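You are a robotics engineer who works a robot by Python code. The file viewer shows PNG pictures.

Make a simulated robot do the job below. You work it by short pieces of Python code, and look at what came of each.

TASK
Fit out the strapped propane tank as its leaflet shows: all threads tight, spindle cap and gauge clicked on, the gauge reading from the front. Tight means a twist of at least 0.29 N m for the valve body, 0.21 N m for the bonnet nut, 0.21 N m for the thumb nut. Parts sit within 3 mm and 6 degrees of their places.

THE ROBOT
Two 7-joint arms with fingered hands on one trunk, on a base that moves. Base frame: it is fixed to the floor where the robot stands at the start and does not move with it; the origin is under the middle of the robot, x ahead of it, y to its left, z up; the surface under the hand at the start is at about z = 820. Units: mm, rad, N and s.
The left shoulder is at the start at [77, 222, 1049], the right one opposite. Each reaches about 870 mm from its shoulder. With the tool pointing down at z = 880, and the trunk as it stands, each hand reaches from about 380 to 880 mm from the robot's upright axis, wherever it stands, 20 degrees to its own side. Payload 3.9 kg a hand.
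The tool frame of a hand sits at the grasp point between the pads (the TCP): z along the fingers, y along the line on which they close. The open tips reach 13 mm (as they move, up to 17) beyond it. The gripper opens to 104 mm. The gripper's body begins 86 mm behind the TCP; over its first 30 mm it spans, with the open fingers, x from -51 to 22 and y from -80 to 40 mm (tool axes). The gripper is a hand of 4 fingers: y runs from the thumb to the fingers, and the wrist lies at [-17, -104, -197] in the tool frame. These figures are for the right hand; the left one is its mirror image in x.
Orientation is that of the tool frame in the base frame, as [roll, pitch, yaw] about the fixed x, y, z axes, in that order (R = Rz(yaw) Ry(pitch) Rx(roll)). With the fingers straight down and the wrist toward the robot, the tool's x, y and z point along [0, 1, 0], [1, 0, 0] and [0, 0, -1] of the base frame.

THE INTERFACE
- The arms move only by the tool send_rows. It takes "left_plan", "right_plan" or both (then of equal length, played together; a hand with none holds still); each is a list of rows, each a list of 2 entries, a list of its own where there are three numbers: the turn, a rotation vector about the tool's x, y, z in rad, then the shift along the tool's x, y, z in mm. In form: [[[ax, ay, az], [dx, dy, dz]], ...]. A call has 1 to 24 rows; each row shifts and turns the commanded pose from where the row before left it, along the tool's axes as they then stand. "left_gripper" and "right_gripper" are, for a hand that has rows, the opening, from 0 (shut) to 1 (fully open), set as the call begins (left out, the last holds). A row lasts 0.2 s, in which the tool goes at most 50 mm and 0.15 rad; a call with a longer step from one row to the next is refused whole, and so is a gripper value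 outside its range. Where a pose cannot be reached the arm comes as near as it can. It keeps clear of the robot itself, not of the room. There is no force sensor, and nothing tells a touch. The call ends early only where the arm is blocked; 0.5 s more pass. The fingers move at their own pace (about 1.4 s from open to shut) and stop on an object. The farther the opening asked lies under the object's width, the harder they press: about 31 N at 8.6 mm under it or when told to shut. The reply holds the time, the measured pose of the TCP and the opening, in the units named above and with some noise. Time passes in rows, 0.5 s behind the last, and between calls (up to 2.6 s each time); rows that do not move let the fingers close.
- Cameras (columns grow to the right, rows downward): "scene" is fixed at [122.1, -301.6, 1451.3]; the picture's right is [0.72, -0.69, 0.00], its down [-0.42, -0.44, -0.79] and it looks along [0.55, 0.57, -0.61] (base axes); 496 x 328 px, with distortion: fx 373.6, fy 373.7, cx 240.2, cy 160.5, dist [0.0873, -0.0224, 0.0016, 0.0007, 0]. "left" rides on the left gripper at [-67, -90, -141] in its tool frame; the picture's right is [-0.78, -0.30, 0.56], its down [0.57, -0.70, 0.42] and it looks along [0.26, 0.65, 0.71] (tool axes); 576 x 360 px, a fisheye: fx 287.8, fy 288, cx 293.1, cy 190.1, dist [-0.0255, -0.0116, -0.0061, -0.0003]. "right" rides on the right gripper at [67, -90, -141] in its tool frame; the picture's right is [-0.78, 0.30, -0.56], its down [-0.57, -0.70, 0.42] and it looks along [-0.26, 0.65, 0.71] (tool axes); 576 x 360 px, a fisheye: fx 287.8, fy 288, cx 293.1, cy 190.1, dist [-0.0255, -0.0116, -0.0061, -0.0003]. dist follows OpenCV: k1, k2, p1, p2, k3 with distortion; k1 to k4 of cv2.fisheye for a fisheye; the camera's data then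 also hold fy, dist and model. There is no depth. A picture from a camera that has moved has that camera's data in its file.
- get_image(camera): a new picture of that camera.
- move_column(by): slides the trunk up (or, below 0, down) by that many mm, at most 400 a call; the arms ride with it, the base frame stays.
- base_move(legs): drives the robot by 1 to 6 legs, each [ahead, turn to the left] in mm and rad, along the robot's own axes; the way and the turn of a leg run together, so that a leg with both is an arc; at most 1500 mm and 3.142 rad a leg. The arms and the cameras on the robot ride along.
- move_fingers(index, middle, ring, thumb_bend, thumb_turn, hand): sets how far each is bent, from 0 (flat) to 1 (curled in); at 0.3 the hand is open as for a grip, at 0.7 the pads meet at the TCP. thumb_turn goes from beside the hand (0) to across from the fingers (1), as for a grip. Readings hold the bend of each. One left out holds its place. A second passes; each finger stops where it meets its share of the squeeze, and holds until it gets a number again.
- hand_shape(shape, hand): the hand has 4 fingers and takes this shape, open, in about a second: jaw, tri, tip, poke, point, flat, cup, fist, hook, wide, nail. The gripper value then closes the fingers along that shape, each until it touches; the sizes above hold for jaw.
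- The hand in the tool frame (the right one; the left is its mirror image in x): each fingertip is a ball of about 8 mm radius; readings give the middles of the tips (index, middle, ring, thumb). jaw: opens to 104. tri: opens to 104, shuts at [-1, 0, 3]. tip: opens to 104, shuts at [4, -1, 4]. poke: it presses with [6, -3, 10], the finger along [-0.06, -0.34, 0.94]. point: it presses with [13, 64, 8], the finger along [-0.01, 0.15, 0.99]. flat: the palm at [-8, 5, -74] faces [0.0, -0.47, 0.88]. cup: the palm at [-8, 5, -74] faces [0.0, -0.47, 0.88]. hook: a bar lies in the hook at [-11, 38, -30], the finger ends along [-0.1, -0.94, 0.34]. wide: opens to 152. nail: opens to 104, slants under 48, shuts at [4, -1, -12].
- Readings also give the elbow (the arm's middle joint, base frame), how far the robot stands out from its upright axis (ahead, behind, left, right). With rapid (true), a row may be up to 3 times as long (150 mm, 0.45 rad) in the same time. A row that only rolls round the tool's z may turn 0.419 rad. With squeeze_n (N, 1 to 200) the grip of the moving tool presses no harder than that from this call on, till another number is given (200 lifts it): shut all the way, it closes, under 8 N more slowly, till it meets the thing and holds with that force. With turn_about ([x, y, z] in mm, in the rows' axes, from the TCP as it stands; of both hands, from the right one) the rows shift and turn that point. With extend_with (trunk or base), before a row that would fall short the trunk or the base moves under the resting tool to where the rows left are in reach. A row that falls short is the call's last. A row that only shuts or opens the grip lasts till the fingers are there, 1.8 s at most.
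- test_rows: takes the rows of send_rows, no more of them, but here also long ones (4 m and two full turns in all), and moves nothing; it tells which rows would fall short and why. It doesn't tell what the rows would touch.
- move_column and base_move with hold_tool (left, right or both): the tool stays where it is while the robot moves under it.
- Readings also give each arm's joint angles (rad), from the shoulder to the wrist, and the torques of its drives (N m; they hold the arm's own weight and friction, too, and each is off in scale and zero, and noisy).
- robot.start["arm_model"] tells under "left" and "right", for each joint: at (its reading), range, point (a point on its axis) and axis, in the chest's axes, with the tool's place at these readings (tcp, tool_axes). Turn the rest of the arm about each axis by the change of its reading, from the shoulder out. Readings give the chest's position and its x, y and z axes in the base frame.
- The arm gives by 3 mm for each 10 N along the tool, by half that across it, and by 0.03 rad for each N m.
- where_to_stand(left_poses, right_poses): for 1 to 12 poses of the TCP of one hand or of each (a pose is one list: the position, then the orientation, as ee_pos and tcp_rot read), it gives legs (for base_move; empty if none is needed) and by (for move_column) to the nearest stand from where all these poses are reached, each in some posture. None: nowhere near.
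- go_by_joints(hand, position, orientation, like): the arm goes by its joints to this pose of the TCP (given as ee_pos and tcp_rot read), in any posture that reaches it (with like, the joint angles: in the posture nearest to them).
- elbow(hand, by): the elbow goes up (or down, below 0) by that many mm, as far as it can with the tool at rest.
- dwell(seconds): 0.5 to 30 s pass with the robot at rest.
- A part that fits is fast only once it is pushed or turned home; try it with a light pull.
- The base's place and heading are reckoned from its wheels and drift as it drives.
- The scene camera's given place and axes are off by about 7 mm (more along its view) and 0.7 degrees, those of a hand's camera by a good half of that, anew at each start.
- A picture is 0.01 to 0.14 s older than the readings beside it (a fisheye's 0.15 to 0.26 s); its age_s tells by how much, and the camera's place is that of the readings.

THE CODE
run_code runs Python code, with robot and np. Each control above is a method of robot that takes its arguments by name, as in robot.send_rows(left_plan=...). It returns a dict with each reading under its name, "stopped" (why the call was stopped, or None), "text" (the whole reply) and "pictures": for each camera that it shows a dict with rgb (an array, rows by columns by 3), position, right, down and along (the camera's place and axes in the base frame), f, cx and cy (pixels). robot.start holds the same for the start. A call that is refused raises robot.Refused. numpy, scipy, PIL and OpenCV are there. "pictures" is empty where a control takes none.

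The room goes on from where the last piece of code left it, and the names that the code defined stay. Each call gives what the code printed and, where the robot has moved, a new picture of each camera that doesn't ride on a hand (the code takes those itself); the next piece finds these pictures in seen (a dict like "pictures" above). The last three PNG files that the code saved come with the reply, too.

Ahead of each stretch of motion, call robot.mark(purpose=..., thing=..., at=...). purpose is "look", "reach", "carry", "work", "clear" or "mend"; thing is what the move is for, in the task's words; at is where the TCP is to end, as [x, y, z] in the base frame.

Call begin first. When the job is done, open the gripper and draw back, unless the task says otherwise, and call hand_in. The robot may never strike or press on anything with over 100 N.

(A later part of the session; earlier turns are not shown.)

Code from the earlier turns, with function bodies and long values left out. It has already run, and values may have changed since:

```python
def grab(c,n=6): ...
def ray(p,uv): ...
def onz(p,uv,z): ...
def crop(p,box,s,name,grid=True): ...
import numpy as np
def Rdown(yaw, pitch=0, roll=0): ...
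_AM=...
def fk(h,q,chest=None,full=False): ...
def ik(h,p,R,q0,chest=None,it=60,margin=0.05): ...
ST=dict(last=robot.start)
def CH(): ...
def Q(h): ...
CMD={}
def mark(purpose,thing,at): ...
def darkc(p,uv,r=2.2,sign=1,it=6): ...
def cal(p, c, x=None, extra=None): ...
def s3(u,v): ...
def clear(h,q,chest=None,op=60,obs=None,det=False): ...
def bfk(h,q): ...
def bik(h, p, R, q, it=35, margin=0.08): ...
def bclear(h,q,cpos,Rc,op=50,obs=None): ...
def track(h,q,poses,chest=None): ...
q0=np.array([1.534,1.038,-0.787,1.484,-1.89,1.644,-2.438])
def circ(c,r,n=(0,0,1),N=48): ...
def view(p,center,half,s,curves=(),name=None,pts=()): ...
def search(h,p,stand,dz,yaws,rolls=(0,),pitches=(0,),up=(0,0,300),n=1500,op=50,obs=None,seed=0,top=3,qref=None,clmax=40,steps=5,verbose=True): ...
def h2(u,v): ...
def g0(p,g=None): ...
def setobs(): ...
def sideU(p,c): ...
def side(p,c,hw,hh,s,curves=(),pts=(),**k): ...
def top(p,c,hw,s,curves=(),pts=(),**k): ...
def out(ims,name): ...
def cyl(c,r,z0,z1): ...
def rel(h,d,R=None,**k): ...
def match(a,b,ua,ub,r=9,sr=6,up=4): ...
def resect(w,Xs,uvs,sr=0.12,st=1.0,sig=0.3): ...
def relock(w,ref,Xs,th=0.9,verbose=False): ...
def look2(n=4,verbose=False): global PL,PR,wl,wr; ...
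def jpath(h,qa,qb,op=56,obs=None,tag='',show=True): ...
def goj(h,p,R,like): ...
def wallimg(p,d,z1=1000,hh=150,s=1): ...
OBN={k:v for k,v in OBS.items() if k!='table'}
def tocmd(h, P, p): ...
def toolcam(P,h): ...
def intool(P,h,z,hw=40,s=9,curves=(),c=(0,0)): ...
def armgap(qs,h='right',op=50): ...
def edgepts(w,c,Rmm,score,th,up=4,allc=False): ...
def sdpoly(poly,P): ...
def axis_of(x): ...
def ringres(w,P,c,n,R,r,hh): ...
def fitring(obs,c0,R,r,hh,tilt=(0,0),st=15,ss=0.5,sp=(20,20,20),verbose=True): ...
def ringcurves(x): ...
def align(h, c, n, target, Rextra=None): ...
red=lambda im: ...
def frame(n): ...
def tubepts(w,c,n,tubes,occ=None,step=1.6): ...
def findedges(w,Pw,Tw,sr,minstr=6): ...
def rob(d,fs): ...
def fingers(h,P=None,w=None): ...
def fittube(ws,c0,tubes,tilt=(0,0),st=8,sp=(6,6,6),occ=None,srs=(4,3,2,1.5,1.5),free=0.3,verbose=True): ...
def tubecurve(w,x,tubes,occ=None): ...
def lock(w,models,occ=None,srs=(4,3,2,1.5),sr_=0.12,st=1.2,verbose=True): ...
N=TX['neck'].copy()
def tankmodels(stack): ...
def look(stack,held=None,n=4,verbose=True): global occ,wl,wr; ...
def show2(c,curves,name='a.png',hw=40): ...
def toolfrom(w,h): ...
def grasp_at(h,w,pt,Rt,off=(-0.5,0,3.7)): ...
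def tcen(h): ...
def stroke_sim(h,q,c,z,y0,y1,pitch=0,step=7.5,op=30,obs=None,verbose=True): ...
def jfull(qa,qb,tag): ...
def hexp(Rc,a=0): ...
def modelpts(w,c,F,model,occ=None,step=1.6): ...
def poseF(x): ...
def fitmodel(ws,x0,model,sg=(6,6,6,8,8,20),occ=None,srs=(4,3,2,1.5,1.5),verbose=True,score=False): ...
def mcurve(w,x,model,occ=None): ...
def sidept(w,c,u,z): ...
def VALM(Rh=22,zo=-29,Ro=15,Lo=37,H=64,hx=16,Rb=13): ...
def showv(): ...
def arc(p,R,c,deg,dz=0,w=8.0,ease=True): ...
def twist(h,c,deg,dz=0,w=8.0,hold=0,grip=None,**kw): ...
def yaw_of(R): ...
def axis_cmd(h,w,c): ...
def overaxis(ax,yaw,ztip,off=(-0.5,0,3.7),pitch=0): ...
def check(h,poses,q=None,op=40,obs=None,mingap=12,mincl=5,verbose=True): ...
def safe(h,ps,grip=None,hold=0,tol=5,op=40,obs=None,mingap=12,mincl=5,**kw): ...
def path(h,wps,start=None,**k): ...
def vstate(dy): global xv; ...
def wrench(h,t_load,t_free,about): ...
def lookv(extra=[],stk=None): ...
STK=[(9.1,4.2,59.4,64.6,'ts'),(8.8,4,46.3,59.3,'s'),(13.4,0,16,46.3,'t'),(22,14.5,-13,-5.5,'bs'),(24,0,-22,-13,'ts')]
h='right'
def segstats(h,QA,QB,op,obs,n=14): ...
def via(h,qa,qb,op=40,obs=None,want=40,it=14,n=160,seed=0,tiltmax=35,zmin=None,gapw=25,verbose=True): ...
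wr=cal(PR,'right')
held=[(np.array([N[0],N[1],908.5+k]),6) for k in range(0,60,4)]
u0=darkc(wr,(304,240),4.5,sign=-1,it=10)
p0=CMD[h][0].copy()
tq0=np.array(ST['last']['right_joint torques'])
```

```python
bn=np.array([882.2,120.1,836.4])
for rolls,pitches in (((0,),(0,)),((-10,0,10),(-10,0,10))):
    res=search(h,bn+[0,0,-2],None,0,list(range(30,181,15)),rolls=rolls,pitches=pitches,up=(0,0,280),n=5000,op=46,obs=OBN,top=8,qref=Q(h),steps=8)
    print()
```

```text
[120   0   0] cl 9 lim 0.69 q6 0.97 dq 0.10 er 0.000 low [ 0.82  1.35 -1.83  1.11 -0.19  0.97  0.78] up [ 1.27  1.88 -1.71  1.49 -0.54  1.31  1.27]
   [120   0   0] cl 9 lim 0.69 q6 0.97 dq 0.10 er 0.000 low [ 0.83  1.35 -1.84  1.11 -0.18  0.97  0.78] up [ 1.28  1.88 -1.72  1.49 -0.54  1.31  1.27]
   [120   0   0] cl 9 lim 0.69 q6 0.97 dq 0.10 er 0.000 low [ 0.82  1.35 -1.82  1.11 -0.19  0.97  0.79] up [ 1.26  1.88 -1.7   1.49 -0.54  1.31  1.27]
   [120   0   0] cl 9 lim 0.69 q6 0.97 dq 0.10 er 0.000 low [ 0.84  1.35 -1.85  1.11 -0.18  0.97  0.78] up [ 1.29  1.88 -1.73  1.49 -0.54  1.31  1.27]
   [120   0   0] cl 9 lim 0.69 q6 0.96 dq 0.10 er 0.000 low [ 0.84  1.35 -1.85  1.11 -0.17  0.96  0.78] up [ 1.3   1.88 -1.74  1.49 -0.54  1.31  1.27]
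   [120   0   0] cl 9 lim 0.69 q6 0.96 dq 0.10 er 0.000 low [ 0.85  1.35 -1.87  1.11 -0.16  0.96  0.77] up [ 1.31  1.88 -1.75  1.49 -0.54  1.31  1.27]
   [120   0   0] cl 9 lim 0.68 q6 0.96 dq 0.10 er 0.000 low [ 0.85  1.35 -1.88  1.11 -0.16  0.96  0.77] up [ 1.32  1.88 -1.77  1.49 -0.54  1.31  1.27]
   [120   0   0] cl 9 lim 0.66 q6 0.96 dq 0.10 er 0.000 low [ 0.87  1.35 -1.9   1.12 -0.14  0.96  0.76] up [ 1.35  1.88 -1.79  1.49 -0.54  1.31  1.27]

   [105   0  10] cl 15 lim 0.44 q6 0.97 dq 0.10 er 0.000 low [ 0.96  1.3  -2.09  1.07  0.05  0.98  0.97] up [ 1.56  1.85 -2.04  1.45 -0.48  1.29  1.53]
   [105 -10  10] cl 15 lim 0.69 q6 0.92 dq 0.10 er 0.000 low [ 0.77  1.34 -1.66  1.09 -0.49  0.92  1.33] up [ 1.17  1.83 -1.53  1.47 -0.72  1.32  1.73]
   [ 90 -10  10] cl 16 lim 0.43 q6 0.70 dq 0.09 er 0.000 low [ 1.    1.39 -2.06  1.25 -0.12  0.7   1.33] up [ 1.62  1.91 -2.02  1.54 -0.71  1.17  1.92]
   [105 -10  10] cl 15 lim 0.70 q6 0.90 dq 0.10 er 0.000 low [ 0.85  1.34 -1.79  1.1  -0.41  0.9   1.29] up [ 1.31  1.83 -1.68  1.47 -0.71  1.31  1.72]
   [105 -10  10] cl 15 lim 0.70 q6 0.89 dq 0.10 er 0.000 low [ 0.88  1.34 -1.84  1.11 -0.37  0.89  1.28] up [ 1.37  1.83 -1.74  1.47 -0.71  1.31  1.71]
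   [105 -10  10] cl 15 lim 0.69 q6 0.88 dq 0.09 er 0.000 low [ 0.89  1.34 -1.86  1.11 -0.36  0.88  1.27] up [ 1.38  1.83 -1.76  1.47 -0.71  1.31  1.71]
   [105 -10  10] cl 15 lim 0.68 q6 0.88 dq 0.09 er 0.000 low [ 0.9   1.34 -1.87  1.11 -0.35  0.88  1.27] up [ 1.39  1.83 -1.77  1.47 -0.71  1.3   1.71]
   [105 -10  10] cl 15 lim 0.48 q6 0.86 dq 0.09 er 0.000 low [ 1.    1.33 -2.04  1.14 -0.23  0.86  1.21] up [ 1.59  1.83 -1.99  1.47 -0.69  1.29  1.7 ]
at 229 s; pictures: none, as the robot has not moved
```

```python
print(OBN['leaf'],OBN['leafbase'],OBN['gusset'],OBN['wall'])
for dzc in (0,100):
  ch=(CH()[0]+[0,0,dzc],CH()[1])
  for yaw in (75,90,105,120,135,150):
    q=np.array([0.82,1.35,-1.83,1.11,-0.19,0.97,0.78]); o=[]
    for dz in (0,50,100,150,200,280):
        q,e=ik(h,bn+[0,0,dz-2],Rdown(yaw),q,ch); d=clear(h,q,ch,46,OBN,True); d={k:v for k,v in d.items() if v[0]<35}
        o.append((dz,round(e,3),d))
        if dz==0: q0=q.copy()
    print(dzc,yaw,q0.round(2),o)
```

```text
(array([723.721958  , 104.53248677, 953.87010301]), array([[ 0.03085842,  0.50139344, -0.86466894],
       [-0.99952377,  0.01547958, -0.02669503],
       [ 0.        ,  0.86508092,  0.50163233]]), array([211., 151.,   4.])) (array([741.73730677, 104.95684405, 823.        ]), array([[ 0.99954516, -0.03015737,  0.        ],
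       [ 0.03015737,  0.99954516,  0.        ],
       [ 0.        ,  0.        ,  1.        ]]), array([ 98., 211.,   3.])) (array([776.74804968, 105.45471998, 900.        ]), array([[ 0.99954516, -0.03015737,  0.        ],
       [ 0.03015737,  0.99954516,  0.        ],
       [ 0.        ,  0.        ,  1.        ]]), array([30.,  6., 90.])) (array([1172.25246654,  137.78514296, 1000.        ]), array([[ 0.99954516, -0.03015737,  0.        ],
       [ 0.03015737,  0.99954516,  0.        ],
       [ 0.        ,  0.        ,  1.        ]]), array([ 100., 2000., 1000.]))
0 75 [ 0.58  1.56 -1.6   1.57  0.24  0.32  0.95] [(0, np.float64(0.0), {'leaf': (-40, 14), 'leafbase': (26, 32), 'gusset': (27, 42)}), (50, np.float64(0.001), {'leaf': (-24, 16)}), (100, np.float64(0.001), {'leaf': (-24, 41)}), (150, np.float64(0.0), {'leaf': (17, 41)}), (200, np.float64(0.0), {}), (280, np.float64(0.0), {})]
0 90 [ 0.69  1.51 -1.72  1.41  0.05  0.56  0.96] [(0, np.float64(0.0), {'leaf': (-27, 14), 'leafbase': (23, 20)}), (50, np.float64(0.0), {'leaf': (-1, 15)}), (100, np.float64(0.0), {'leaf': (-10, 41)}), (150, np.float64(0.0), {'leaf': (20, 41)}), (200, np.float64(0.0), {}), (280, np.float64(0.001), {})]
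0 105 [ 0.77  1.43 -1.78  1.26 -0.08  0.77  0.89] [(0, np.float64(0.0), {'leaf': (-5, 13), 'leafbase': (16, 20)}), (50, np.float64(0.0), {'leaf': (21, 14)}), (100, np.float64(0.0), {'leaf': (14, 41)}), (150, np.float64(0.0), {'leaf': (33, 41)}), (200, np.float64(0.0), {}), (280, np.float64(0.001), {})]
0 120 [ 0.82  1.35 -1.83  1.11 -0.19  0.97  0.78] [(0, np.float64(0.0), {'leaf': (10, 13), 'leafbase': (10, 20)}), (50, np.float64(0.0), {}), (100, np.float64(0.0), {}), (150, np.float64(0.0), {}), (200, np.float64(0.0), {}), (280, np.float64(0.001), {})]
0 135 [ 0.87  1.27 -1.86  0.97 -0.29  1.14  0.66] [(0, np.float64(0.0), {'leaf': (22, 12), 'leafbase': (5, 20)}), (50, np.float64(0.0), {}), (100, np.float64(0.0), {}), (150, np.float64(0.0), {}), (200, np.float64(0.0), {'leaf': (32, 22)}), (280, np.float64(0.001), {})]
0 150 [ 0.91  1.19 -1.9   0.86 -0.4   1.28  0.51] [(0, np.float64(0.0), {'leaf': (31, 12), 'leafbase': (3, 20), 'gusset': (27, 22)}), (50, np.float64(0.001), {'gusset': (27, 22)}), (100, np.float64(0.0), {'gusset': (27, 22)}), (150, np.float64(0.0), {'gusset': (33, 21)}), (200, np.float64(0.0), {'leaf': (27, 22)}), (280, np.float64(0.001), {})]
100 75 [ 0.44  1.25 -1.54  1.23  0.33  0.37  0.8 ] [(0, np.float64(0.0), {'leaf': (-38, 15), 'leafbase': (26, 32), 'gusset': (27, 42)}), (50, np.float64(0.001), {'leaf': (-29, 16)}), (100, np.float64(0.0), {'leaf': (-24, 41)}), (150, np.float64(0.001), {'leaf': (17, 41)}), (200, np.float64(0.001), {}), (280, np.float64(0.0), {})]
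100 90 [ 0.55  1.19 -1.69  1.05  0.18  0.61  0.8 ] [(0, np.float64(0.0), {'leaf': (-27, 14), 'leafbase': (23, 20)}), (50, np.float64(0.001), {'leaf': (1, 15)}), (100, np.float64(0.0), {'leaf': (-10, 41)}), (150, np.float64(0.0), {'leaf': (20, 41)}), (200, np.float64(0.0), {}), (280, np.float64(0.001), {})]
100 105 [ 0.62  1.1  -1.78  0.85  0.07  0.84  0.74] [(0, np.float64(0.0), {'leaf': (-6, 14), 'leafbase': (16, 20)}), (50, np.float64(0.0), {'leaf': (23, 15)}), (100, np.float64(0.0), {'leaf': (14, 41)}), (150, np.float64(0.0), {'leaf': (33, 41)}), (200, np.float64(0.0), {}), (280, np.float64(0.001), {})]
100 120 [ 0.66  0.99 -1.85  0.62 -0.02  1.06  0.64] [(0, np.float64(0.001), {'leaf': (6, 13), 'leafbase': (10, 20)}), (50, np.float64(0.001), {}), (100, np.float64(0.001), {}), (150, np.float64(0.0), {}), (200, np.float64(0.0), {}), (280, np.float64(0.001), {})]
100 135 [ 0.66  0.79 -1.94  0.25 -0.06  1.33  0.5 ] [(0, np.float64(0.001), {'leaf': (5, 12), 'leafbase': (5, 20)}), (50, np.float64(0.001), {}), (100, np.float64(0.0), {}), (150, np.float64(0.0), {}), (200, np.float64(0.0), {'leaf': (32, 22)}), (280, np.float64(0.001), {})]
100 150 [ 0.71  0.69 -2.52  0.13  0.36  1.45  0.3 ] [(0, np.float64(0.048), {'leaf': (10, 12), 'leafbase': (2, 20), 'gusset': (22, 22)}), (50, np.float64(0.0), {'gusset': (27, 22)}), (100, np.float64(0.001), {'gusset': (27, 22)}), (150, np.float64(0.0), {'gusset': (33, 21)}), (200, np.float64(0.0), {'leaf': (27, 22)}), (280, np.float64(0.001), {})]
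at 229 s; pictures: none, as the robot has not moved
```

```python
p0,R0_=CMD[h]; pb=bn+[0,0,65]
for w1,w2,w3 in [((720,520,1030),(875,330,1040),(890,150,1010)),((740,520,1020),(870,380,1010),(895,180,970)),((700,500,1060),(860,300,1090),(885,140,1030))]:
  for ym in (135,):
    ps=path(h,[(p0+[0,0,28],R0_,15),(p0+[5,-3,50],None,25),(np.array(w1,float),Rdown(ym)),(np.array(w2,float),Rdown(ym)),(np.array(w3,float),Rdown(135)),(pb,Rdown(135),25)],v=45,rad=1.2)
    print(len(ps),end=' '); ok,qe=check(h,ps,op=46); qs=np.array([a for a,e in track(h,Q(h),ps)]); print(bclear(h,qs,*CH(),46,OBN).round())
    ql,e=ik(h,bn+[0,0,0],Rdown(135),qe); print(ql.round(2),clear(h,ql,None,46,OBN,True))
```

```text
22 OK  e 0.000 lim 0.51(j6) cl 19@21 gap 57 dq 0.09 q4min 1.05 q6min 0.92 [ 0.35  1.28 -0.75  1.05 -1.01  1.4   1.  ] {'leaf': (19, 12), 'leafbase': (66, 20), 'gusset': (36, 22), 'wall': (55, 18)}
[25. 27. 29. 32. 39. 49. 59. 64. 68. 68. 60. 43. 29. 34. 37. 41. 44. 48.
 50. 43. 27. 19.]
[ 0.38  1.12 -0.81  0.85 -1.05  1.37  0.89] {'leaf': (-26, 11), 'leafbase': (6, 20), 'gusset': (36, 22), 'wall': (55, 18)}
20 OK  e 0.001 lim 0.55(j6) cl 18@19 gap 57 dq 0.09 q4min 1.05 q6min 0.92 [ 0.35  1.28 -0.74  1.05 -1.01  1.41  1.  ] {'leaf': (19, 12), 'leafbase': (66, 20), 'gusset': (35, 22), 'wall': (55, 18)}
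[25. 28. 28. 31. 36. 45. 54. 57. 57. 62. 56. 44. 41. 40. 40. 42. 45. 38.
 25. 19.]
[ 0.38  1.12 -0.8   0.85 -1.05  1.38  0.89] {'leaf': (-26, 11), 'leafbase': (6, 20), 'gusset': (36, 22), 'wall': (55, 18)}
23 OK  e 0.000 lim 0.50(j6) cl 15@12 gap 57 dq 0.10 q4min 1.05 q6min 0.92 [ 0.35  1.28 -0.75  1.05 -1.    1.4   1.  ] {'leaf': (15, 20), 'wall': (63, 17)}
[25. 27. 29. 34. 45. 60. 74. 83. 85. 53. 34. 23. 15. 25. 26. 32. 33. 39.
 43. 43. 40. 28. 19.]
[ 0.39  1.12 -0.81  0.85 -1.04  1.37  0.89] {'leaf': (-26, 11), 'leafbase': (6, 20), 'gusset': (36, 22), 'wall': (55, 18)}
at 229 s; pictures: none, as the robot has not moved
```

```python
ps0=path(h,[(p0+[0,0,28],R0_,15),(p0+[5,-3,55],None,25)]); qa=track(h,Q(h),ps0)[-1][0]
for q0 in ([0.87,1.27,-1.86,0.97,-0.29,1.14,0.66],[1.0,1.2,-2.1,0.97,-0.1,1.14,0.6]):
  ql,e=ik(h,bn,Rdown(135),np.array(q0)); print(ql.round(2),clear(h,ql,None,46,OBN,True))
  for dz in (65,130,200,260):
    qb=track(h,ql,[(bn+[0,0,z],Rdown(135)) for z in np.linspace(0,dz,8)])[-1][0]; jpath(h,qa,qb,46,OBN,str(dz))
ql,e=ik(h,bn,Rdown(135),np.array([0.9,1.25,-1.92,0.97,-0.25,1.14,0.65])); qb=track(h,ql,[(bn+[0,0,z],Rdown(135)) for z in np.linspace(0,65,8)])[-1][0]
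qm=via(h,qa,qb,op=46,want=35,zmin=890)
```

```text
[ 0.87  1.27 -1.86  0.98 -0.3   1.14  0.66] {'leaf': (23, 12), 'leafbase': (6, 20), 'gusset': (36, 22), 'wall': (55, 18)}
65 clear -14 at 12 {'leaf': (-15, 41)} dev 60 sink 16 tilt 7
130 clear -19 at 13 {'leaf': (-19, 42)} dev 65 sink 40 tilt 7
200 clear 0 at 12 {'leaf': (0, 41)} dev 73 sink 26 tilt 7
260 clear 1 at 18 {'leaf': (2, 23), 'wall': (77, 17)} dev 82 sink 11 tilt 9
[ 1.01  1.26 -2.11  1.01 -0.13  1.11  0.58] {'leaf': (32, 13), 'leafbase': (6, 20), 'gusset': (36, 22), 'wall': (55, 18)}
65 clear -14 at 13 {'leaf': (-15, 41)} dev 57 sink 16 tilt 7
130 clear -22 at 13 {'leaf': (-22, 41)} dev 63 sink 39 tilt 7
200 clear 7 at 12 {'leaf': (7, 41)} dev 73 sink 26 tilt 11
260 clear 6 at 18 {'leaf': (7, 23), 'wall': (77, 17)} dev 83 sink 11 tilt 13
cost 759 qm [ 1.23  0.77 -1.43  1.04 -0.94  1.3   1.54] p [759. 476. 998.]
  a clear 34 at 1 {'leaf': (35, 9)} dev 17 sink 10 tilt 7
  b clear 35 at 14 {'leaf': (35, 23), 'wall': (69, 17)} dev 30 sink 0 tilt 5
  gap 72.0
at 229 s; pictures: none, as the robot has not moved
```

```python
ql,e=ik(h,bn,Rdown(135),np.array([1.0,1.26,-2.1,1.0,-0.13,1.11,0.58])); qb=track(h,ql,[(bn+[0,0,z],Rdown(135)) for z in np.linspace(0,65,8)])[-1][0]
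qm=via(h,qa,qb,op=46,want=35,zmin=890)
mark('clear','spindle',ps0[-1][0])
safe(h,[(p0+[0,0,1],R0_)]*3+ps0,grip=0.46,op=30)
lookv([]); show2([N[0],N[1],920],[(N,STK),([N[0],N[1],934.3],[(3.5,0,-30,0)])],hw=35,name='b.png')
```

```text
cost 771 qm [ 1.34  0.82 -1.59  1.11 -0.85  1.18  1.5 ] p [ 766.  479. 1001.]
  a clear 34 at 0 {'leaf': (35, 9)} dev 17 sink 9 tilt 7
  b clear 35 at 29 {'leaf': (68, 14), 'leafbase': (65, 20), 'gusset': (36, 22), 'wall': (55, 18)} dev 29 sink 0 tilt 6
  gap 72.0
right t 230.8 pos [609.1 604.5 981.5] err [-0.1 -0.9 -0.8] rot err [-0.   0.   0.1] w 46.7 q [ 0.97  0.48 -1.04  1.22 -1.45  0.97  2.04]
lock [-0.01  0.03  0.03  0.24 -0.02  0.09] inl 389/659
lock [-0.04  0.04 -0.02 -0.64  2.16  0.79] inl 288/667
at 231 s; pictures: scene, b.png
```

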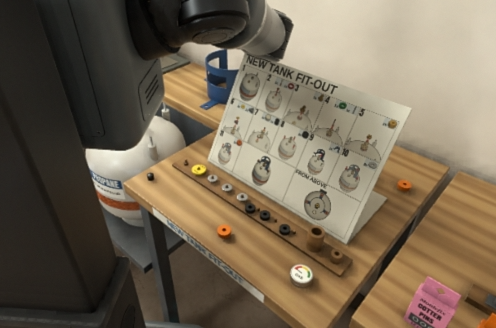

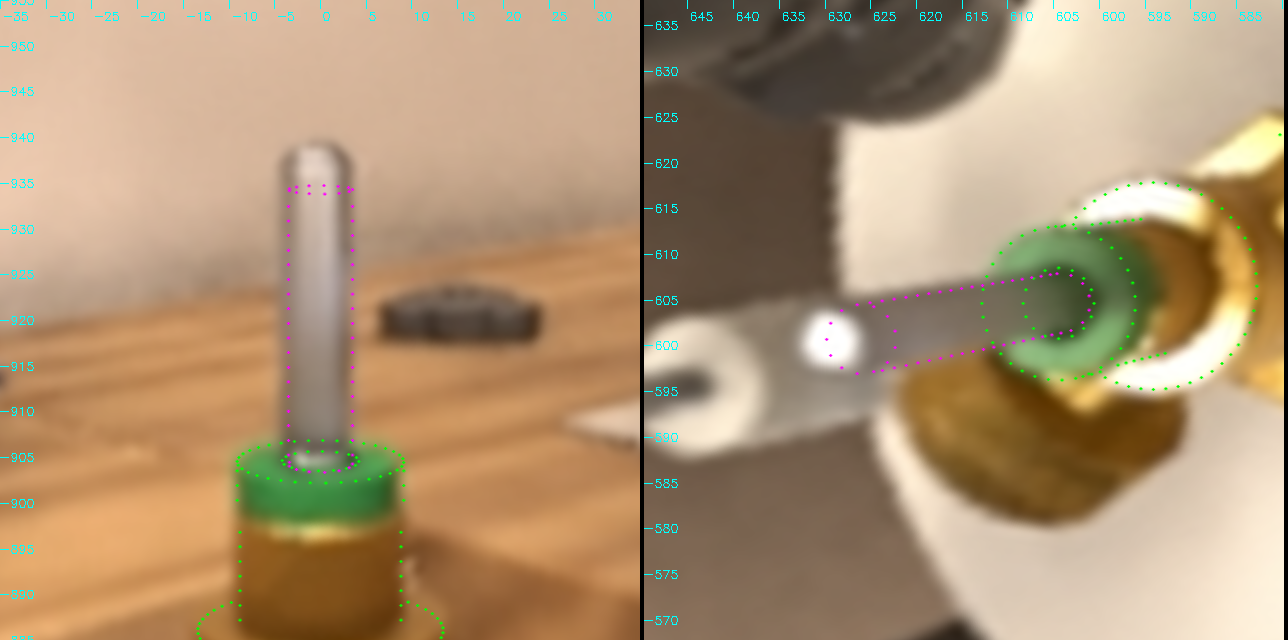

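```python
STK=STK+[(3.6,0,64.6,97,'s')]
mark('reach','bonnet nut',bn)
jpath(h,Q(h),qm,46,OBN)
goj(h,*fk(h,qm),qm)
c_,d_=jpath(h,Q(h),qb,46,OBN); assert c_>25
goj(h,bn+[0,0,65],Rdown(135),qb)
PR=grab('right',4); wr=cal(PR,'right')
out([top(wr,bn,40,7,[circ(bn,15)],tick=10),crop(wr,(0,0,576,360),560/360,None,False)],'a.png')
```

```text
clear 34 at 0 {'leaf': (35, 9)} dev 17 sink 9 tilt 7
right t 232.2 pos [ 766.9  480.2 1000.7] err [0.8 0.4 0.3] rot err [ 0.2  0.  -0.1] w 46.7 q [ 1.33  0.82 -1.58  1.11 -0.86  1.19  1.5 ]
{'leaf': (71, 41), 'collar': (80, 32)}
 clear 35 at 6 {'leaf': (36, 41), 'collar': (69, 32)} dev 29 sink 0 tilt 6
right t 234.0 pos [881.6 119.1 900.2] err [-0.6 -1.  -1.2] rot err [ 0.1 -0.1 -0. ] w 46.7 q [ 1.09  1.42 -2.03  1.17 -0.28  1.14  0.7 ]
{'leaf': (67, 14), 'leafbase': (65, 20), 'gusset': (35, 22), 'wall': (55, 18)}
at 234 s; pictures: scene, a.png
```

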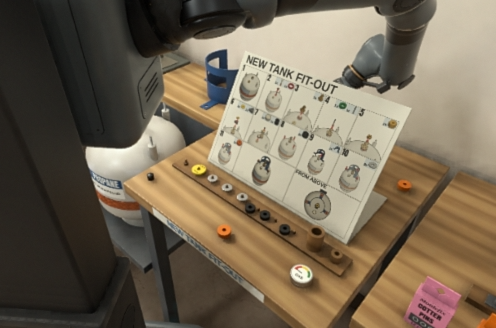

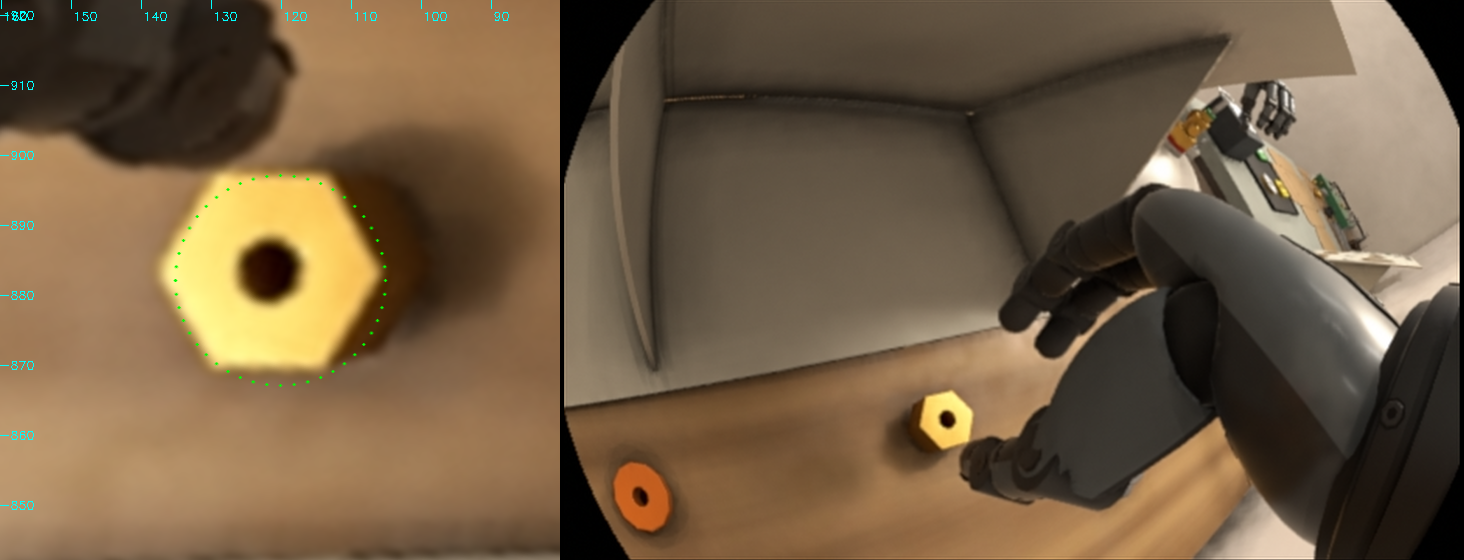

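```python
sc=560/360
def px(a,b): return ((a-560)/sc,b/sc)
print('g1 foot',onz(wr,px(655,368),823).round(),'g1 root',onz(wr,px(665,100),823).round(),'g2 root',onz(wr,px(971,114),823).round(),'g2 foot dir',onz(wr,px(1028,255),823).round(),'edge',onz(wr,px(570,405),823).round(),onz(wr,px(995,325),823).round())
BON=[('p',hexp(16.2),-16,0,'tsb'),('c',4.5,0,-1,0.01,'t')]
occ=fingers(h,PR)
xb=fitmodel([wr],[883.5,121.6,836.4,0,0,30],BON,sg=(2,2,.5,.1,.1,10),occ=occ)
n3=onz(wr,px(641,496),834); print('n3',n3)
out([top(wr,bn,30,9,[mcurve(wr,xb,BON,occ)],tick=5),side(wr,xb[:3]-[0,0,5],30,30,9,[mcurve(wr,xb,BON,occ)],tick=5)],'a.png')
```

```text
g1 foot [831. -16. 823.] g1 root [654. -19. 823.] g2 root [647. 235. 823.] g2 foot dir [788. 235. 823.] edge [844. -72. 823.] [836. 184. 823.]
fit c [883.51 121.76 836.15] tilt [0. 0.] yaw 30.9 [(104, 134)]
n3 [889.14590073 -35.1010279  834.        ]
at 234 s; pictures: a.png
```

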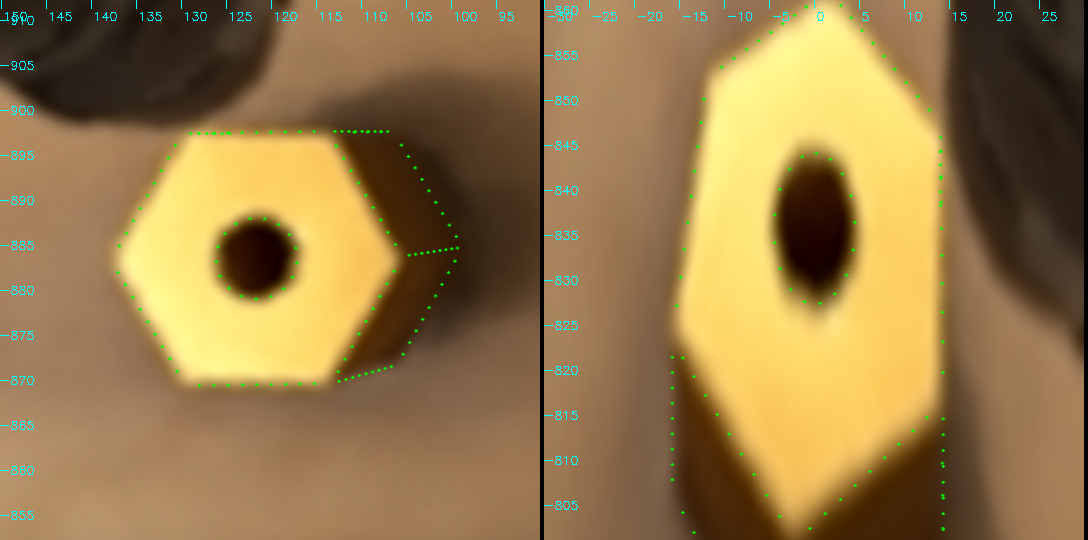

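```python
d=ray(wr,px(1228,37)); gt=wr['position']+d*(235-wr['position'][1])/d[1]; print(gt)
def slab(a,b,th=3,wd=20):
    a=np.array(a,float);b=np.array(b,float);u=(b-a)/np.linalg.norm(b-a); v=np.array([0,1,0.]); v-=u*(u@v); v/=np.linalg.norm(v); w=np.cross(u,v)
    if w[0]>0: w=-w
    return ((a+b)/2+w*wd,np.array([u,v,w]).T,np.array([np.linalg.norm(b-a)/2,th,wd]))
OBN.pop('gusset',None); OBN['gus1']=slab([836,-16,823],[gt[0]+7,-17,gt[2]]); OBN['gus2']=slab([829,236,823],[gt[0],235,gt[2]])
bn=xb[:3].copy(); Rt=Rdown(122); pg=grasp_at(h,wr,[bn[0],bn[1],831.6],Rt,off=(-0.8,0.5,3.7)); print(pg)
ps=path(h,[(pg+[0,0,22],Rt),(pg,Rt,12)],v=25); ok,qe=check(h,ps,op=46); print(clear(h,qe,None,46,OBN,True))
```

```text
[ 761.29043253  235.         1025.01414066]
[882.39122064 120.69218562 836.71744095]
OK  e 0.000 lim 0.54(j3) cl 10@4 gap 318 dq 0.08 q4min 1.10 q6min 0.97 [ 0.93  1.33 -2.    1.1  -0.09  0.97  0.71] {'leaf': (17, 13), 'leafbase': (10, 20), 'wall': (71, 18), 'gus1': (65, 41), 'gus2': (79, 25)}
{'leaf': (17, 13), 'leafbase': (10, 20), 'wall': (71, 18), 'gus1': (65, 41), 'gus2': (79, 25)}
at 234 s; pictures: none, as the robot has not moved
```

```python
safe(h,ps,hold=1,op=46); print(clear(h,Q(h),None,46,OBN,True))
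PR=grab('right',4); wr=cal(PR,'right'); occ=fingers(h,PR)
xb=fitmodel([wr],np.r_[bn,0,0,30.9],BON,sg=(2,2,.5,.1,.1,10),occ=occ); t,R_=toolfrom(wr,h); print(R_.T@(xb[:3]-t),tcen(h))
out([top(wr,bn,35,8,[mcurve(wr,xb,BON,occ)],tick=5),view(wr,bn,70,4)],'a.png')
```

```text
right t 235.3 pos [882.4 121.  837.2] err [0.  0.3 0.5] rot err [-0.   0.2  0.1] w 46.7 q [ 0.92  1.32 -1.99  1.09 -0.1   0.98  0.72]
{'leaf': (17, 13), 'leafbase': (10, 20), 'wall': (70, 18), 'gus1': (66, 41), 'gus2': (79, 25)}
fit c [883.07 119.58 836.08] tilt [-0. -0.] yaw 29.4 [(62, 90)]
[-0.13466668 -0.6474239  -0.00515979] (array([1.1, 0.6]), 33.2, array([4.2, 3.9, 2.7]))
at 235 s; pictures: scene, a.png
```

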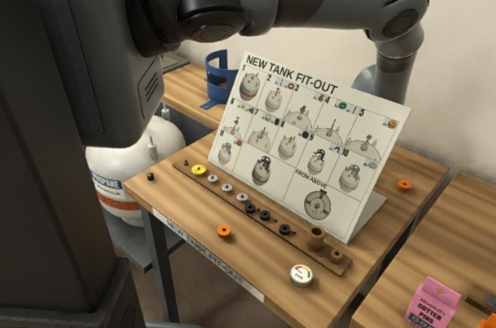

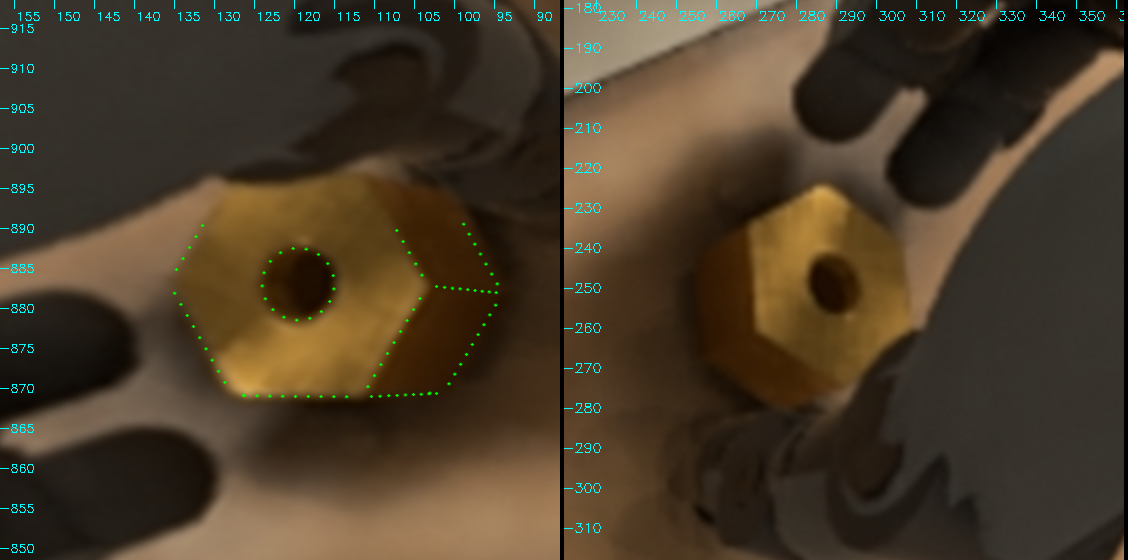

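```python
rel(h,[0,0,-1.6],grip=0.1,squeeze_n=10,hold=5); print(tcen(h),ST['last']['right_fingertips'])
PR=grab('right',4); wr=cal(PR,'right'); occ=fingers(h,PR)
BON=[('p',hexp(16.1),-15,0,'tsb'),('c',4.5,0,-1,0.01,'t')]
xb=fitmodel([wr],np.r_[xb[:2],835.2,0,0,30],BON,sg=(2,2,.5,4,4,10),occ=occ)
out([top(wr,bn,35,8,[mcurve(wr,xb,BON,occ)],tick=5),view(wr,bn,70,4)],'a.png')
```

```text
right t 237.0 pos [882.  120.9 834.9] err [-0.4  0.2 -0.2] rot err [-0.   0.2  0.1] w 25.1 q [ 0.92  1.32 -1.98  1.09 -0.1   0.98  0.72]
(array([0.8, 1.2]), 21.1, array([3.6, 2.5, 2.6])) [[9.3, 20.5, 3.6], [-11.0, 18.7, 2.5], [-30.4, -7.3, -62.5], [0.0, -19.9, 2.6]]
fit c [881.31 120.4  835.24] tilt [ 0.2 -0.3] yaw 33.4 [(39, 82)]
at 237 s; pictures: scene, a.png
```

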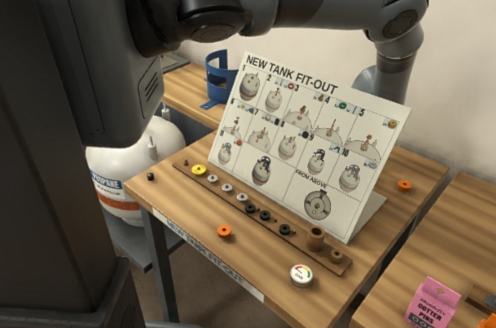

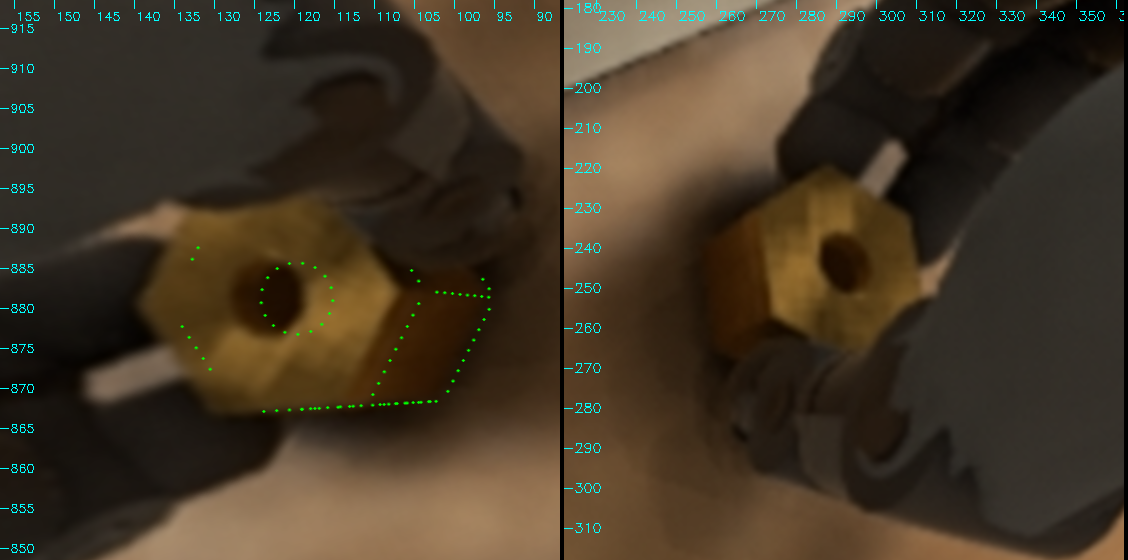

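```python
rs=[]
for tx,ty in [(0,10),(-10,10),(-15,15),(10,10),(-8,15),(0,0)]:
    rs.append(fitmodel([wr],[881.5,123,836,tx,ty,33],BON,sg=(3,3,2,10,10,10),occ=occ,score=True))
xb=max(rs,key=lambda a:a[1])[0]; print(xb)
out([top(wr,bn,35,8,[mcurve(wr,xb,BON,occ)],tick=5),view(wr,bn,40,7,[mcurve(wr,xb,BON,occ)])],'a.png')
```

```text
fit c [881.15 122.83 836.61] tilt [-0.   0.6] yaw 34.0 [(60, 77)]
fit c [881.13 122.81 836.65] tilt [-0.3  0.6] yaw 34.1 [(58, 77)]
fit c [881.13 122.75 836.76] tilt [-1.6  0.9] yaw 33.7 [(49, 68)]
fit c [881.16 122.87 836.56] tilt [0.3 0.5] yaw 34.0 [(59, 76)]
fit c [881.13 122.76 836.7 ] tilt [-0.3  0.8] yaw 34.1 [(58, 77)]
fit c [881.14 123.   836.48] tilt [0.1 0. ] yaw 34.1 [(59, 76)]
[881.14664647 122.83238764 836.60903186  -0.0051123    0.64369554
  33.96364669]
at 237 s; pictures: a.png
```

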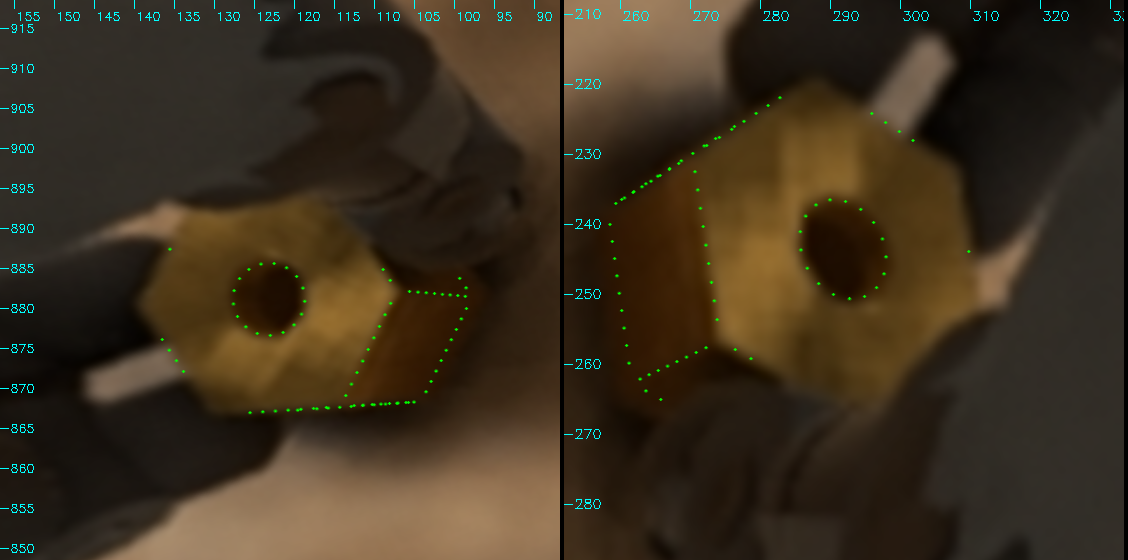

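```python
def stroke_scan(h,c,zt,y0s,qseed,dzup=65,pitch=0,n=60,seed=0,mingap=12,mincl=5,off=(0,0,0)):
    rng=np.random.default_rng(seed); ch=CH(); m=_AM[h]; outp=[]
    for y0 in y0s:
        p,R=overaxis(c,y0,zt,off,pitch)
        q,e=bik(h,np.tile((p-ch[0])@ch[1],(n,1)),np.tile(ch[1].T@R,(n,1,1)),np.array(qseed)+rng.normal(size=(n,7))*[.4,.2,.5,.2,.4,.2,.4]); q=q[e<3e-3]
        if not len(q): print(y0,'none'); continue
        q0=q.copy(); alive=np.ones(len(q),bool); rngd=np.zeros(len(q)); mcl=np.full(len(q),99.)
        for d in range(0,260,5):
            p,R=overaxis(c,y0-d,zt,off,pitch); qq,e=bik(h,np.tile((p-ch[0])@ch[1],(len(q),1)),np.tile(ch[1].T@R,(len(q),1,1)),q,it=6,margin=0.02)
            lim=np.minimum(qq-m['rng'][:,0],m['rng'][:,1]-qq).min(1); cl=bclear(h,qq,*ch,40,OBN)
            alive&=(e<3e-3)&(lim>0.08)&(np.abs(qq-q).max(1)<0.3)&(qq[:,3]>0.35)&(cl>mincl)&(armgap(qq,h)>mingap); rngd[alive]=d; mcl[alive]=np.minimum(mcl,cl)[alive]; q=qq
        i=np.argmax(rngd+0.3*np.minimum(mcl,30)); outp.append((y0,rngd[i],q0[i])); print(y0,'range',rngd[i],'cl %d'%mcl[i],q0[i].round(2))
    return outp
ss=stroke_scan(h,N,905,[150,160,170,180],[1.19,0.47,-1.31,1.3,1.8,-1.0,-0.9])
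```

```text
150 range 180.0 cl 74 [ 1.22  0.31 -1.38  1.14  1.91 -0.96 -1.13]
160 range 190.0 cl 73 [ 1.22  0.22 -1.32  0.99  1.93 -1.12 -1.34]
170 range 200.0 cl 69 [ 1.22  0.1  -1.22  0.8   1.87 -1.3  -1.54]
180 range 210.0 cl 75 [ 1.31 -0.1  -1.22  0.43  1.92 -1.45 -1.83]
at 237 s; pictures: none, as the robot has not moved
```

```python
p0,R0_=CMD[h]; ps0=path(h,[(p0+[0,0,12],None,8),(p0+[0,0,75],Rdown(128),28)]); ok,qa=check(h,ps0,op=30)
pN,RN=overaxis(N,170,968,(0,0,0)); qb=track(h,ss[2][2],[overaxis(N,170,z,(0,0,0)) for z in np.linspace(905,968,6)])[-1][0]; print(qb.round(2))
OBN['spindle']=(np.array([N[0],N[1],890.]),np.eye(3),np.array([8,8,50.]))
qm=via(h,qa,qb,op=30,want=30,zmin=905,tiltmax=40,it=16)
```

```text
OK  e 0.000 lim 0.56(j3) cl 14@0 gap 318 dq 0.06 q4min 1.11 q6min 0.98 [ 1.08  1.48 -2.01  1.24 -0.26  1.07  0.79] {'leaf': (18, 13), 'leafbase': (15, 20), 'wall': (71, 18), 'gus1': (66, 41)}
[ 1.27  0.23 -1.2   1.03  1.9  -1.33 -1.4 ]
cost 1183 qm [ 1.41  0.96 -1.66  1.77  1.32 -0.46 -0.44] p [ 791.  548. 1010.]
  a clear 29 at 14 {'leaf': (53, 16), 'collar': (29, 20)} dev 132 sink 0 tilt 40
  b clear 14 at 26 {'spindle': (14, 20)} dev 35 sink 0 tilt 26
  gap 56.0
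at 237 s; pictures: none, as the robot has not moved
```

```python
pN,RN=overaxis(N,170,985,(0,0,0)); qb=track(h,ss[2][2],[overaxis(N,170,z,(0,0,0)) for z in np.linspace(905,985,6)])[-1][0]
qm=via(h,qa,qb,op=30,want=32,zmin=905,tiltmax=40,it=16)
mark('carry','bonnet nut',[N[0],N[1],912])
safe(h,ps0,op=30); print(tcen(h))
c_,d_=jpath(h,Q(h),qm,30,OBN); assert c_>22
goj(h,*fk(h,qm),qm); print(tcen(h))
c_,d_=jpath(h,Q(h),qb,30,OBN); assert c_>18
goj(h,pN,RN,qb); print(tcen(h))
```

```text
cost 1092 qm [ 1.42  0.96 -1.64  1.79  1.42 -0.44 -0.46] p [ 771.  555. 1019.]
  a clear 32 at 20 {'leaf': (32, 41), 'collar': (52, 32)} dev 145 sink 0 tilt 39
  b clear 31 at 26 {'spindle': (31, 20)} dev 33 sink 0 tilt 23
  gap 62.0
right t 238.5 pos [882.8 120.1 909.9] err [ 0.4 -0.6 -0.2] rot err [ 0.1 -0.   0.3] w 22.6 q [ 1.07  1.49 -1.99  1.24 -0.28  1.07  0.79]
(array([0.9, 1.7]), 19.8, array([3.9, 3.9, 3.3]))
 clear 32 at 20 {'leaf': (33, 41), 'collar': (53, 32)} dev 145 sink 0 tilt 40
Traceback (most recent call last):
  File "code136", line 6, in <module>
    goj(h,*fk(h,qm),qm); print(tcen(h))
    ~~~^^^^^^^^^^^^^^^^
Refused: it found no way there; nothing moved
at 238 s; pictures: scene
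```

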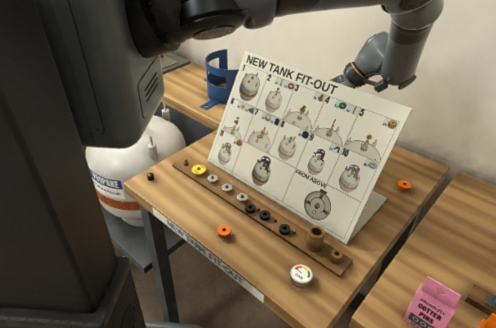

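```python
PR=grab('right',4); wr=cal(PR,'right'); occ=fingers(h,PR); t,R_=toolfrom(wr,h); print(ST['last']['right_fingertips'])
rs=[fitmodel([wr],np.r_[t+[-1,2,1],tx,ty,40],BON,sg=(3,3,2,10,10,10),occ=occ,score=True) for tx,ty in [(0,0),(-10,10),(10,-10),(10,10),(-10,-10)]]
xb=max(rs,key=lambda a:a[1])[0]; print(xb,R_.T@(xb[:3]-t))
out([top(wr,t,35,8,[mcurve(wr,xb,BON,occ)],tick=5),view(wr,t,40,7,[])],'a.png')
```

```text
[[8.8, 19.8, 3.9], [-11.1, 17.4, 3.9], [-30.0, -4.9, -64.1], [0.2, -18.1, 3.3]]
fit c [880.64 123.09 911.43] tilt [-2.3  1. ] yaw 39.9 [(48, 68)]
fit c [880.6  123.   911.55] tilt [-2.8  1.3] yaw 40.0 [(47, 67)]
fit c [880.57 123.27 911.18] tilt [-1.6  0.5] yaw 40.6 [(55, 75)]
fit c [880.65 123.06 911.51] tilt [-2.1  1.5] yaw 40.1 [(48, 68)]
fit c [880.63 123.1  911.39] tilt [-2.7  0.5] yaw 39.7 [(46, 67)]
[880.56950718 123.27083073 911.17989491  -1.63842277   0.53682787
  40.63918416] [ 0.3299477   2.66760337 -1.21466   ]
at 238 s; pictures: a.png
```

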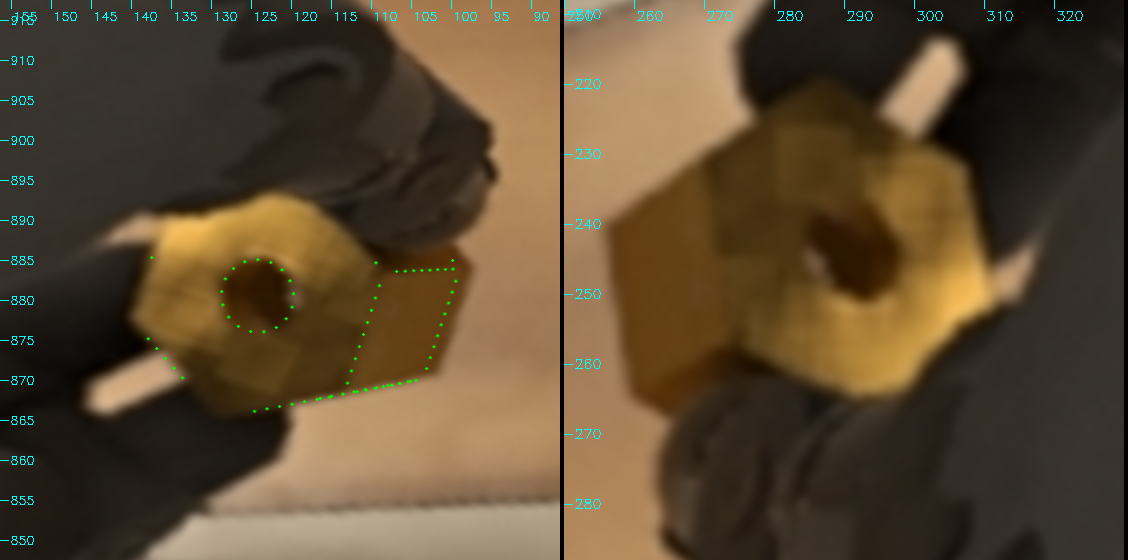

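```python
ch=CH(); qs=np.linspace(Q(h),qm,30); p=bfk(h,qs)[0]@ch[1].T+ch[0]; print(np.linalg.norm(p-np.linspace(p[0],p[-1],30),axis=1).max(), p[::3].round())
print(_AM[h]['rng'].round(2))
src=open('lib24.py').read().replace("tiltmax=35,zmin=None","tiltmax=35,devmax=150,zmin=None").replace("dev-150","dev-devmax"); open('lib24.py','w').write(src); exec(src)
qm2=via(h,Q(h),qb,op=30,want=28,zmin=905,tiltmax=25,devmax=90,it=18,seed=2)
```

```text
168.73238390678023 [[ 882.  120.  910.]
 [ 908.  209.  927.]
 [ 929.  288.  951.]
 [ 942.  354.  976.]
 [ 948.  409.  999.]
 [ 944.  453. 1016.]
 [ 929.  490. 1025.]
 [ 902.  519. 1028.]
 [ 862.  540. 1025.]
 [ 811.  552. 1021.]]
[[-1.15  2.97]
 [-0.4   2.57]
 [-2.57  2.57]
 [ 0.03  2.51]
 [-2.86  2.86]
 [-2.01  2.01]
 [-3.    3.  ]]
cost 1124 qm [ 1.44  1.22 -1.86  1.79  1.21 -0.12  0.63] p [ 862.  471. 1024.]
  a clear 28 at 22 {'leaf': (29, 41), 'collar': (62, 20)} dev 73 sink 0 tilt 24
  b clear 28 at 27 {'spindle': (29, 20)} dev 62 sink 6 tilt 14
  gap 63.0
at 238 s; pictures: none, as the robot has not moved
```

```python
goj(h,*fk(h,qm2),qm2); print(tcen(h))
c_,d_=jpath(h,Q(h),qb,30,OBN); assert c_>18
goj(h,pN,RN,qb); print(tcen(h))
```

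```text
Traceback (most recent call last):
  File "code139", line 1, in <module>
    goj(h,*fk(h,qm2),qm2); print(tcen(h))
    ~~~^^^^^^^^^^^^^^^^^^
Refused: it found no way there; nothing moved
at 238 s; pictures: scene
```

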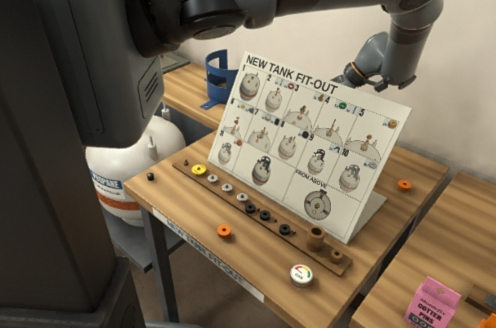

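```python
p0,R0_=CMD[h]; cands=[]
for pe in [(850,450,1030),(800,500,1030),(740,540,1030),(680,570,1020),(780,480,1080)]:
  for ye in (110,125,140):
    ps=path(h,[(p0+[8,30,70],Rdown(132)),(np.array([880,330,1020.]),Rdown(132)),(np.array(pe,float),Rdown(ye))],v=45,rad=1.2)
    tr=track(h,Q(h),ps); qs=np.array([a for a,e in tr]); cl=bclear(h,qs,*CH(),30,OBN).min()
    print(pe,ye,len(ps),'cl %d'%cl,'e %.3f'%max(e for a,e in tr),qs[-1].round(2),end=' '); jpath(h,qs[-1],qb,30,OBN)
```

```text
(850, 450, 1030) 110 10 cl 40 e 0.000 [ 1.51  1.08 -1.96  1.3  -0.41  0.73  1.73]  clear 26 at 28 {'spindle': (27, 20)} dev 241 sink 7 tilt 43
(850, 450, 1030) 125 10 cl 40 e 0.000 [ 1.48  1.   -1.93  1.14 -0.39  0.96  1.5 ]  clear 25 at 28 {'spindle': (26, 20)} dev 259 sink 8 tilt 48
(850, 450, 1030) 140 10 cl 40 e 0.000 [ 1.46  0.89 -1.92  0.96 -0.38  1.19  1.29]  clear 24 at 28 {'spindle': (25, 20)} dev 276 sink 10 tilt 54
(800, 500, 1030) 110 11 cl 39 e 0.000 [ 1.57  0.98 -1.99  1.36 -0.44  0.63  1.87]  clear 27 at 28 {'spindle': (27, 20)} dev 226 sink 6 tilt 41
(800, 500, 1030) 125 11 cl 39 e 0.000 [ 1.52  0.91 -1.93  1.2  -0.41  0.86  1.62]  clear 26 at 28 {'spindle': (27, 20)} dev 243 sink 7 tilt 46
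(800, 500, 1030) 140 11 cl 39 e 0.000 [ 1.5   0.81 -1.91  1.03 -0.4   1.09  1.4 ]  clear 25 at 28 {'spindle': (26, 20)} dev 262 sink 8 tilt 51
(740, 540, 1030) 110 13 cl 38 e 0.000 [ 1.64  0.88 -2.02  1.43 -0.48  0.51  2.02]  clear 27 at 28 {'spindle': (28, 20)} dev 217 sink 4 tilt 39
(740, 540, 1030) 125 13 cl 38 e 0.000 [ 1.57  0.83 -1.94  1.29 -0.44  0.74  1.75]  clear 27 at 28 {'spindle': (27, 20)} dev 233 sink 6 tilt 43
(740, 540, 1030) 140 13 cl 38 e 0.000 [ 1.54  0.74 -1.91  1.13 -0.42  0.97  1.52]  clear 26 at 28 {'spindle': (27, 20)} dev 250 sink 7 tilt 49
(680, 570, 1020) 110 14 cl 38 e 0.000 [ 1.7   0.76 -2.07  1.48 -0.5   0.39  2.16]  clear 28 at 28 {'spindle': (28, 20)} dev 214 sink 4 tilt 38
(680, 570, 1020) 125 14 cl 38 e 0.000 [ 1.61  0.73 -1.96  1.35 -0.47  0.62  1.87]  clear 27 at 28 {'spindle': (28, 20)} dev 229 sink 5 tilt 41
(680, 570, 1020) 140 14 cl 38 e 0.000 [ 1.57  0.66 -1.91  1.2  -0.44  0.85  1.62]  clear 27 at 28 {'spindle': (27, 20)} dev 245 sink 6 tilt 46
(780, 480, 1080) 110 12 cl 40 e 0.000 [ 1.68  1.11 -2.    1.53 -0.52  0.64  1.98]  clear 29 at 28 {'spindle': (29, 20)} dev 245 sink 2 tilt 44
(780, 480, 1080) 125 12 cl 40 e 0.000 [ 1.62  1.05 -1.93  1.39 -0.47  0.86  1.72]  clear 28 at 28 {'spindle': (29, 20)} dev 259 sink 2 tilt 48
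(780, 480, 1080) 140 12 cl 40 e 0.000 [ 1.6   0.96 -1.9   1.25 -0.45  1.07  1.49]  clear 28 at 28 {'spindle': (28, 20)} dev 275 sink 3 tilt 53
at 238 s; pictures: none, as the robot has not moved
```

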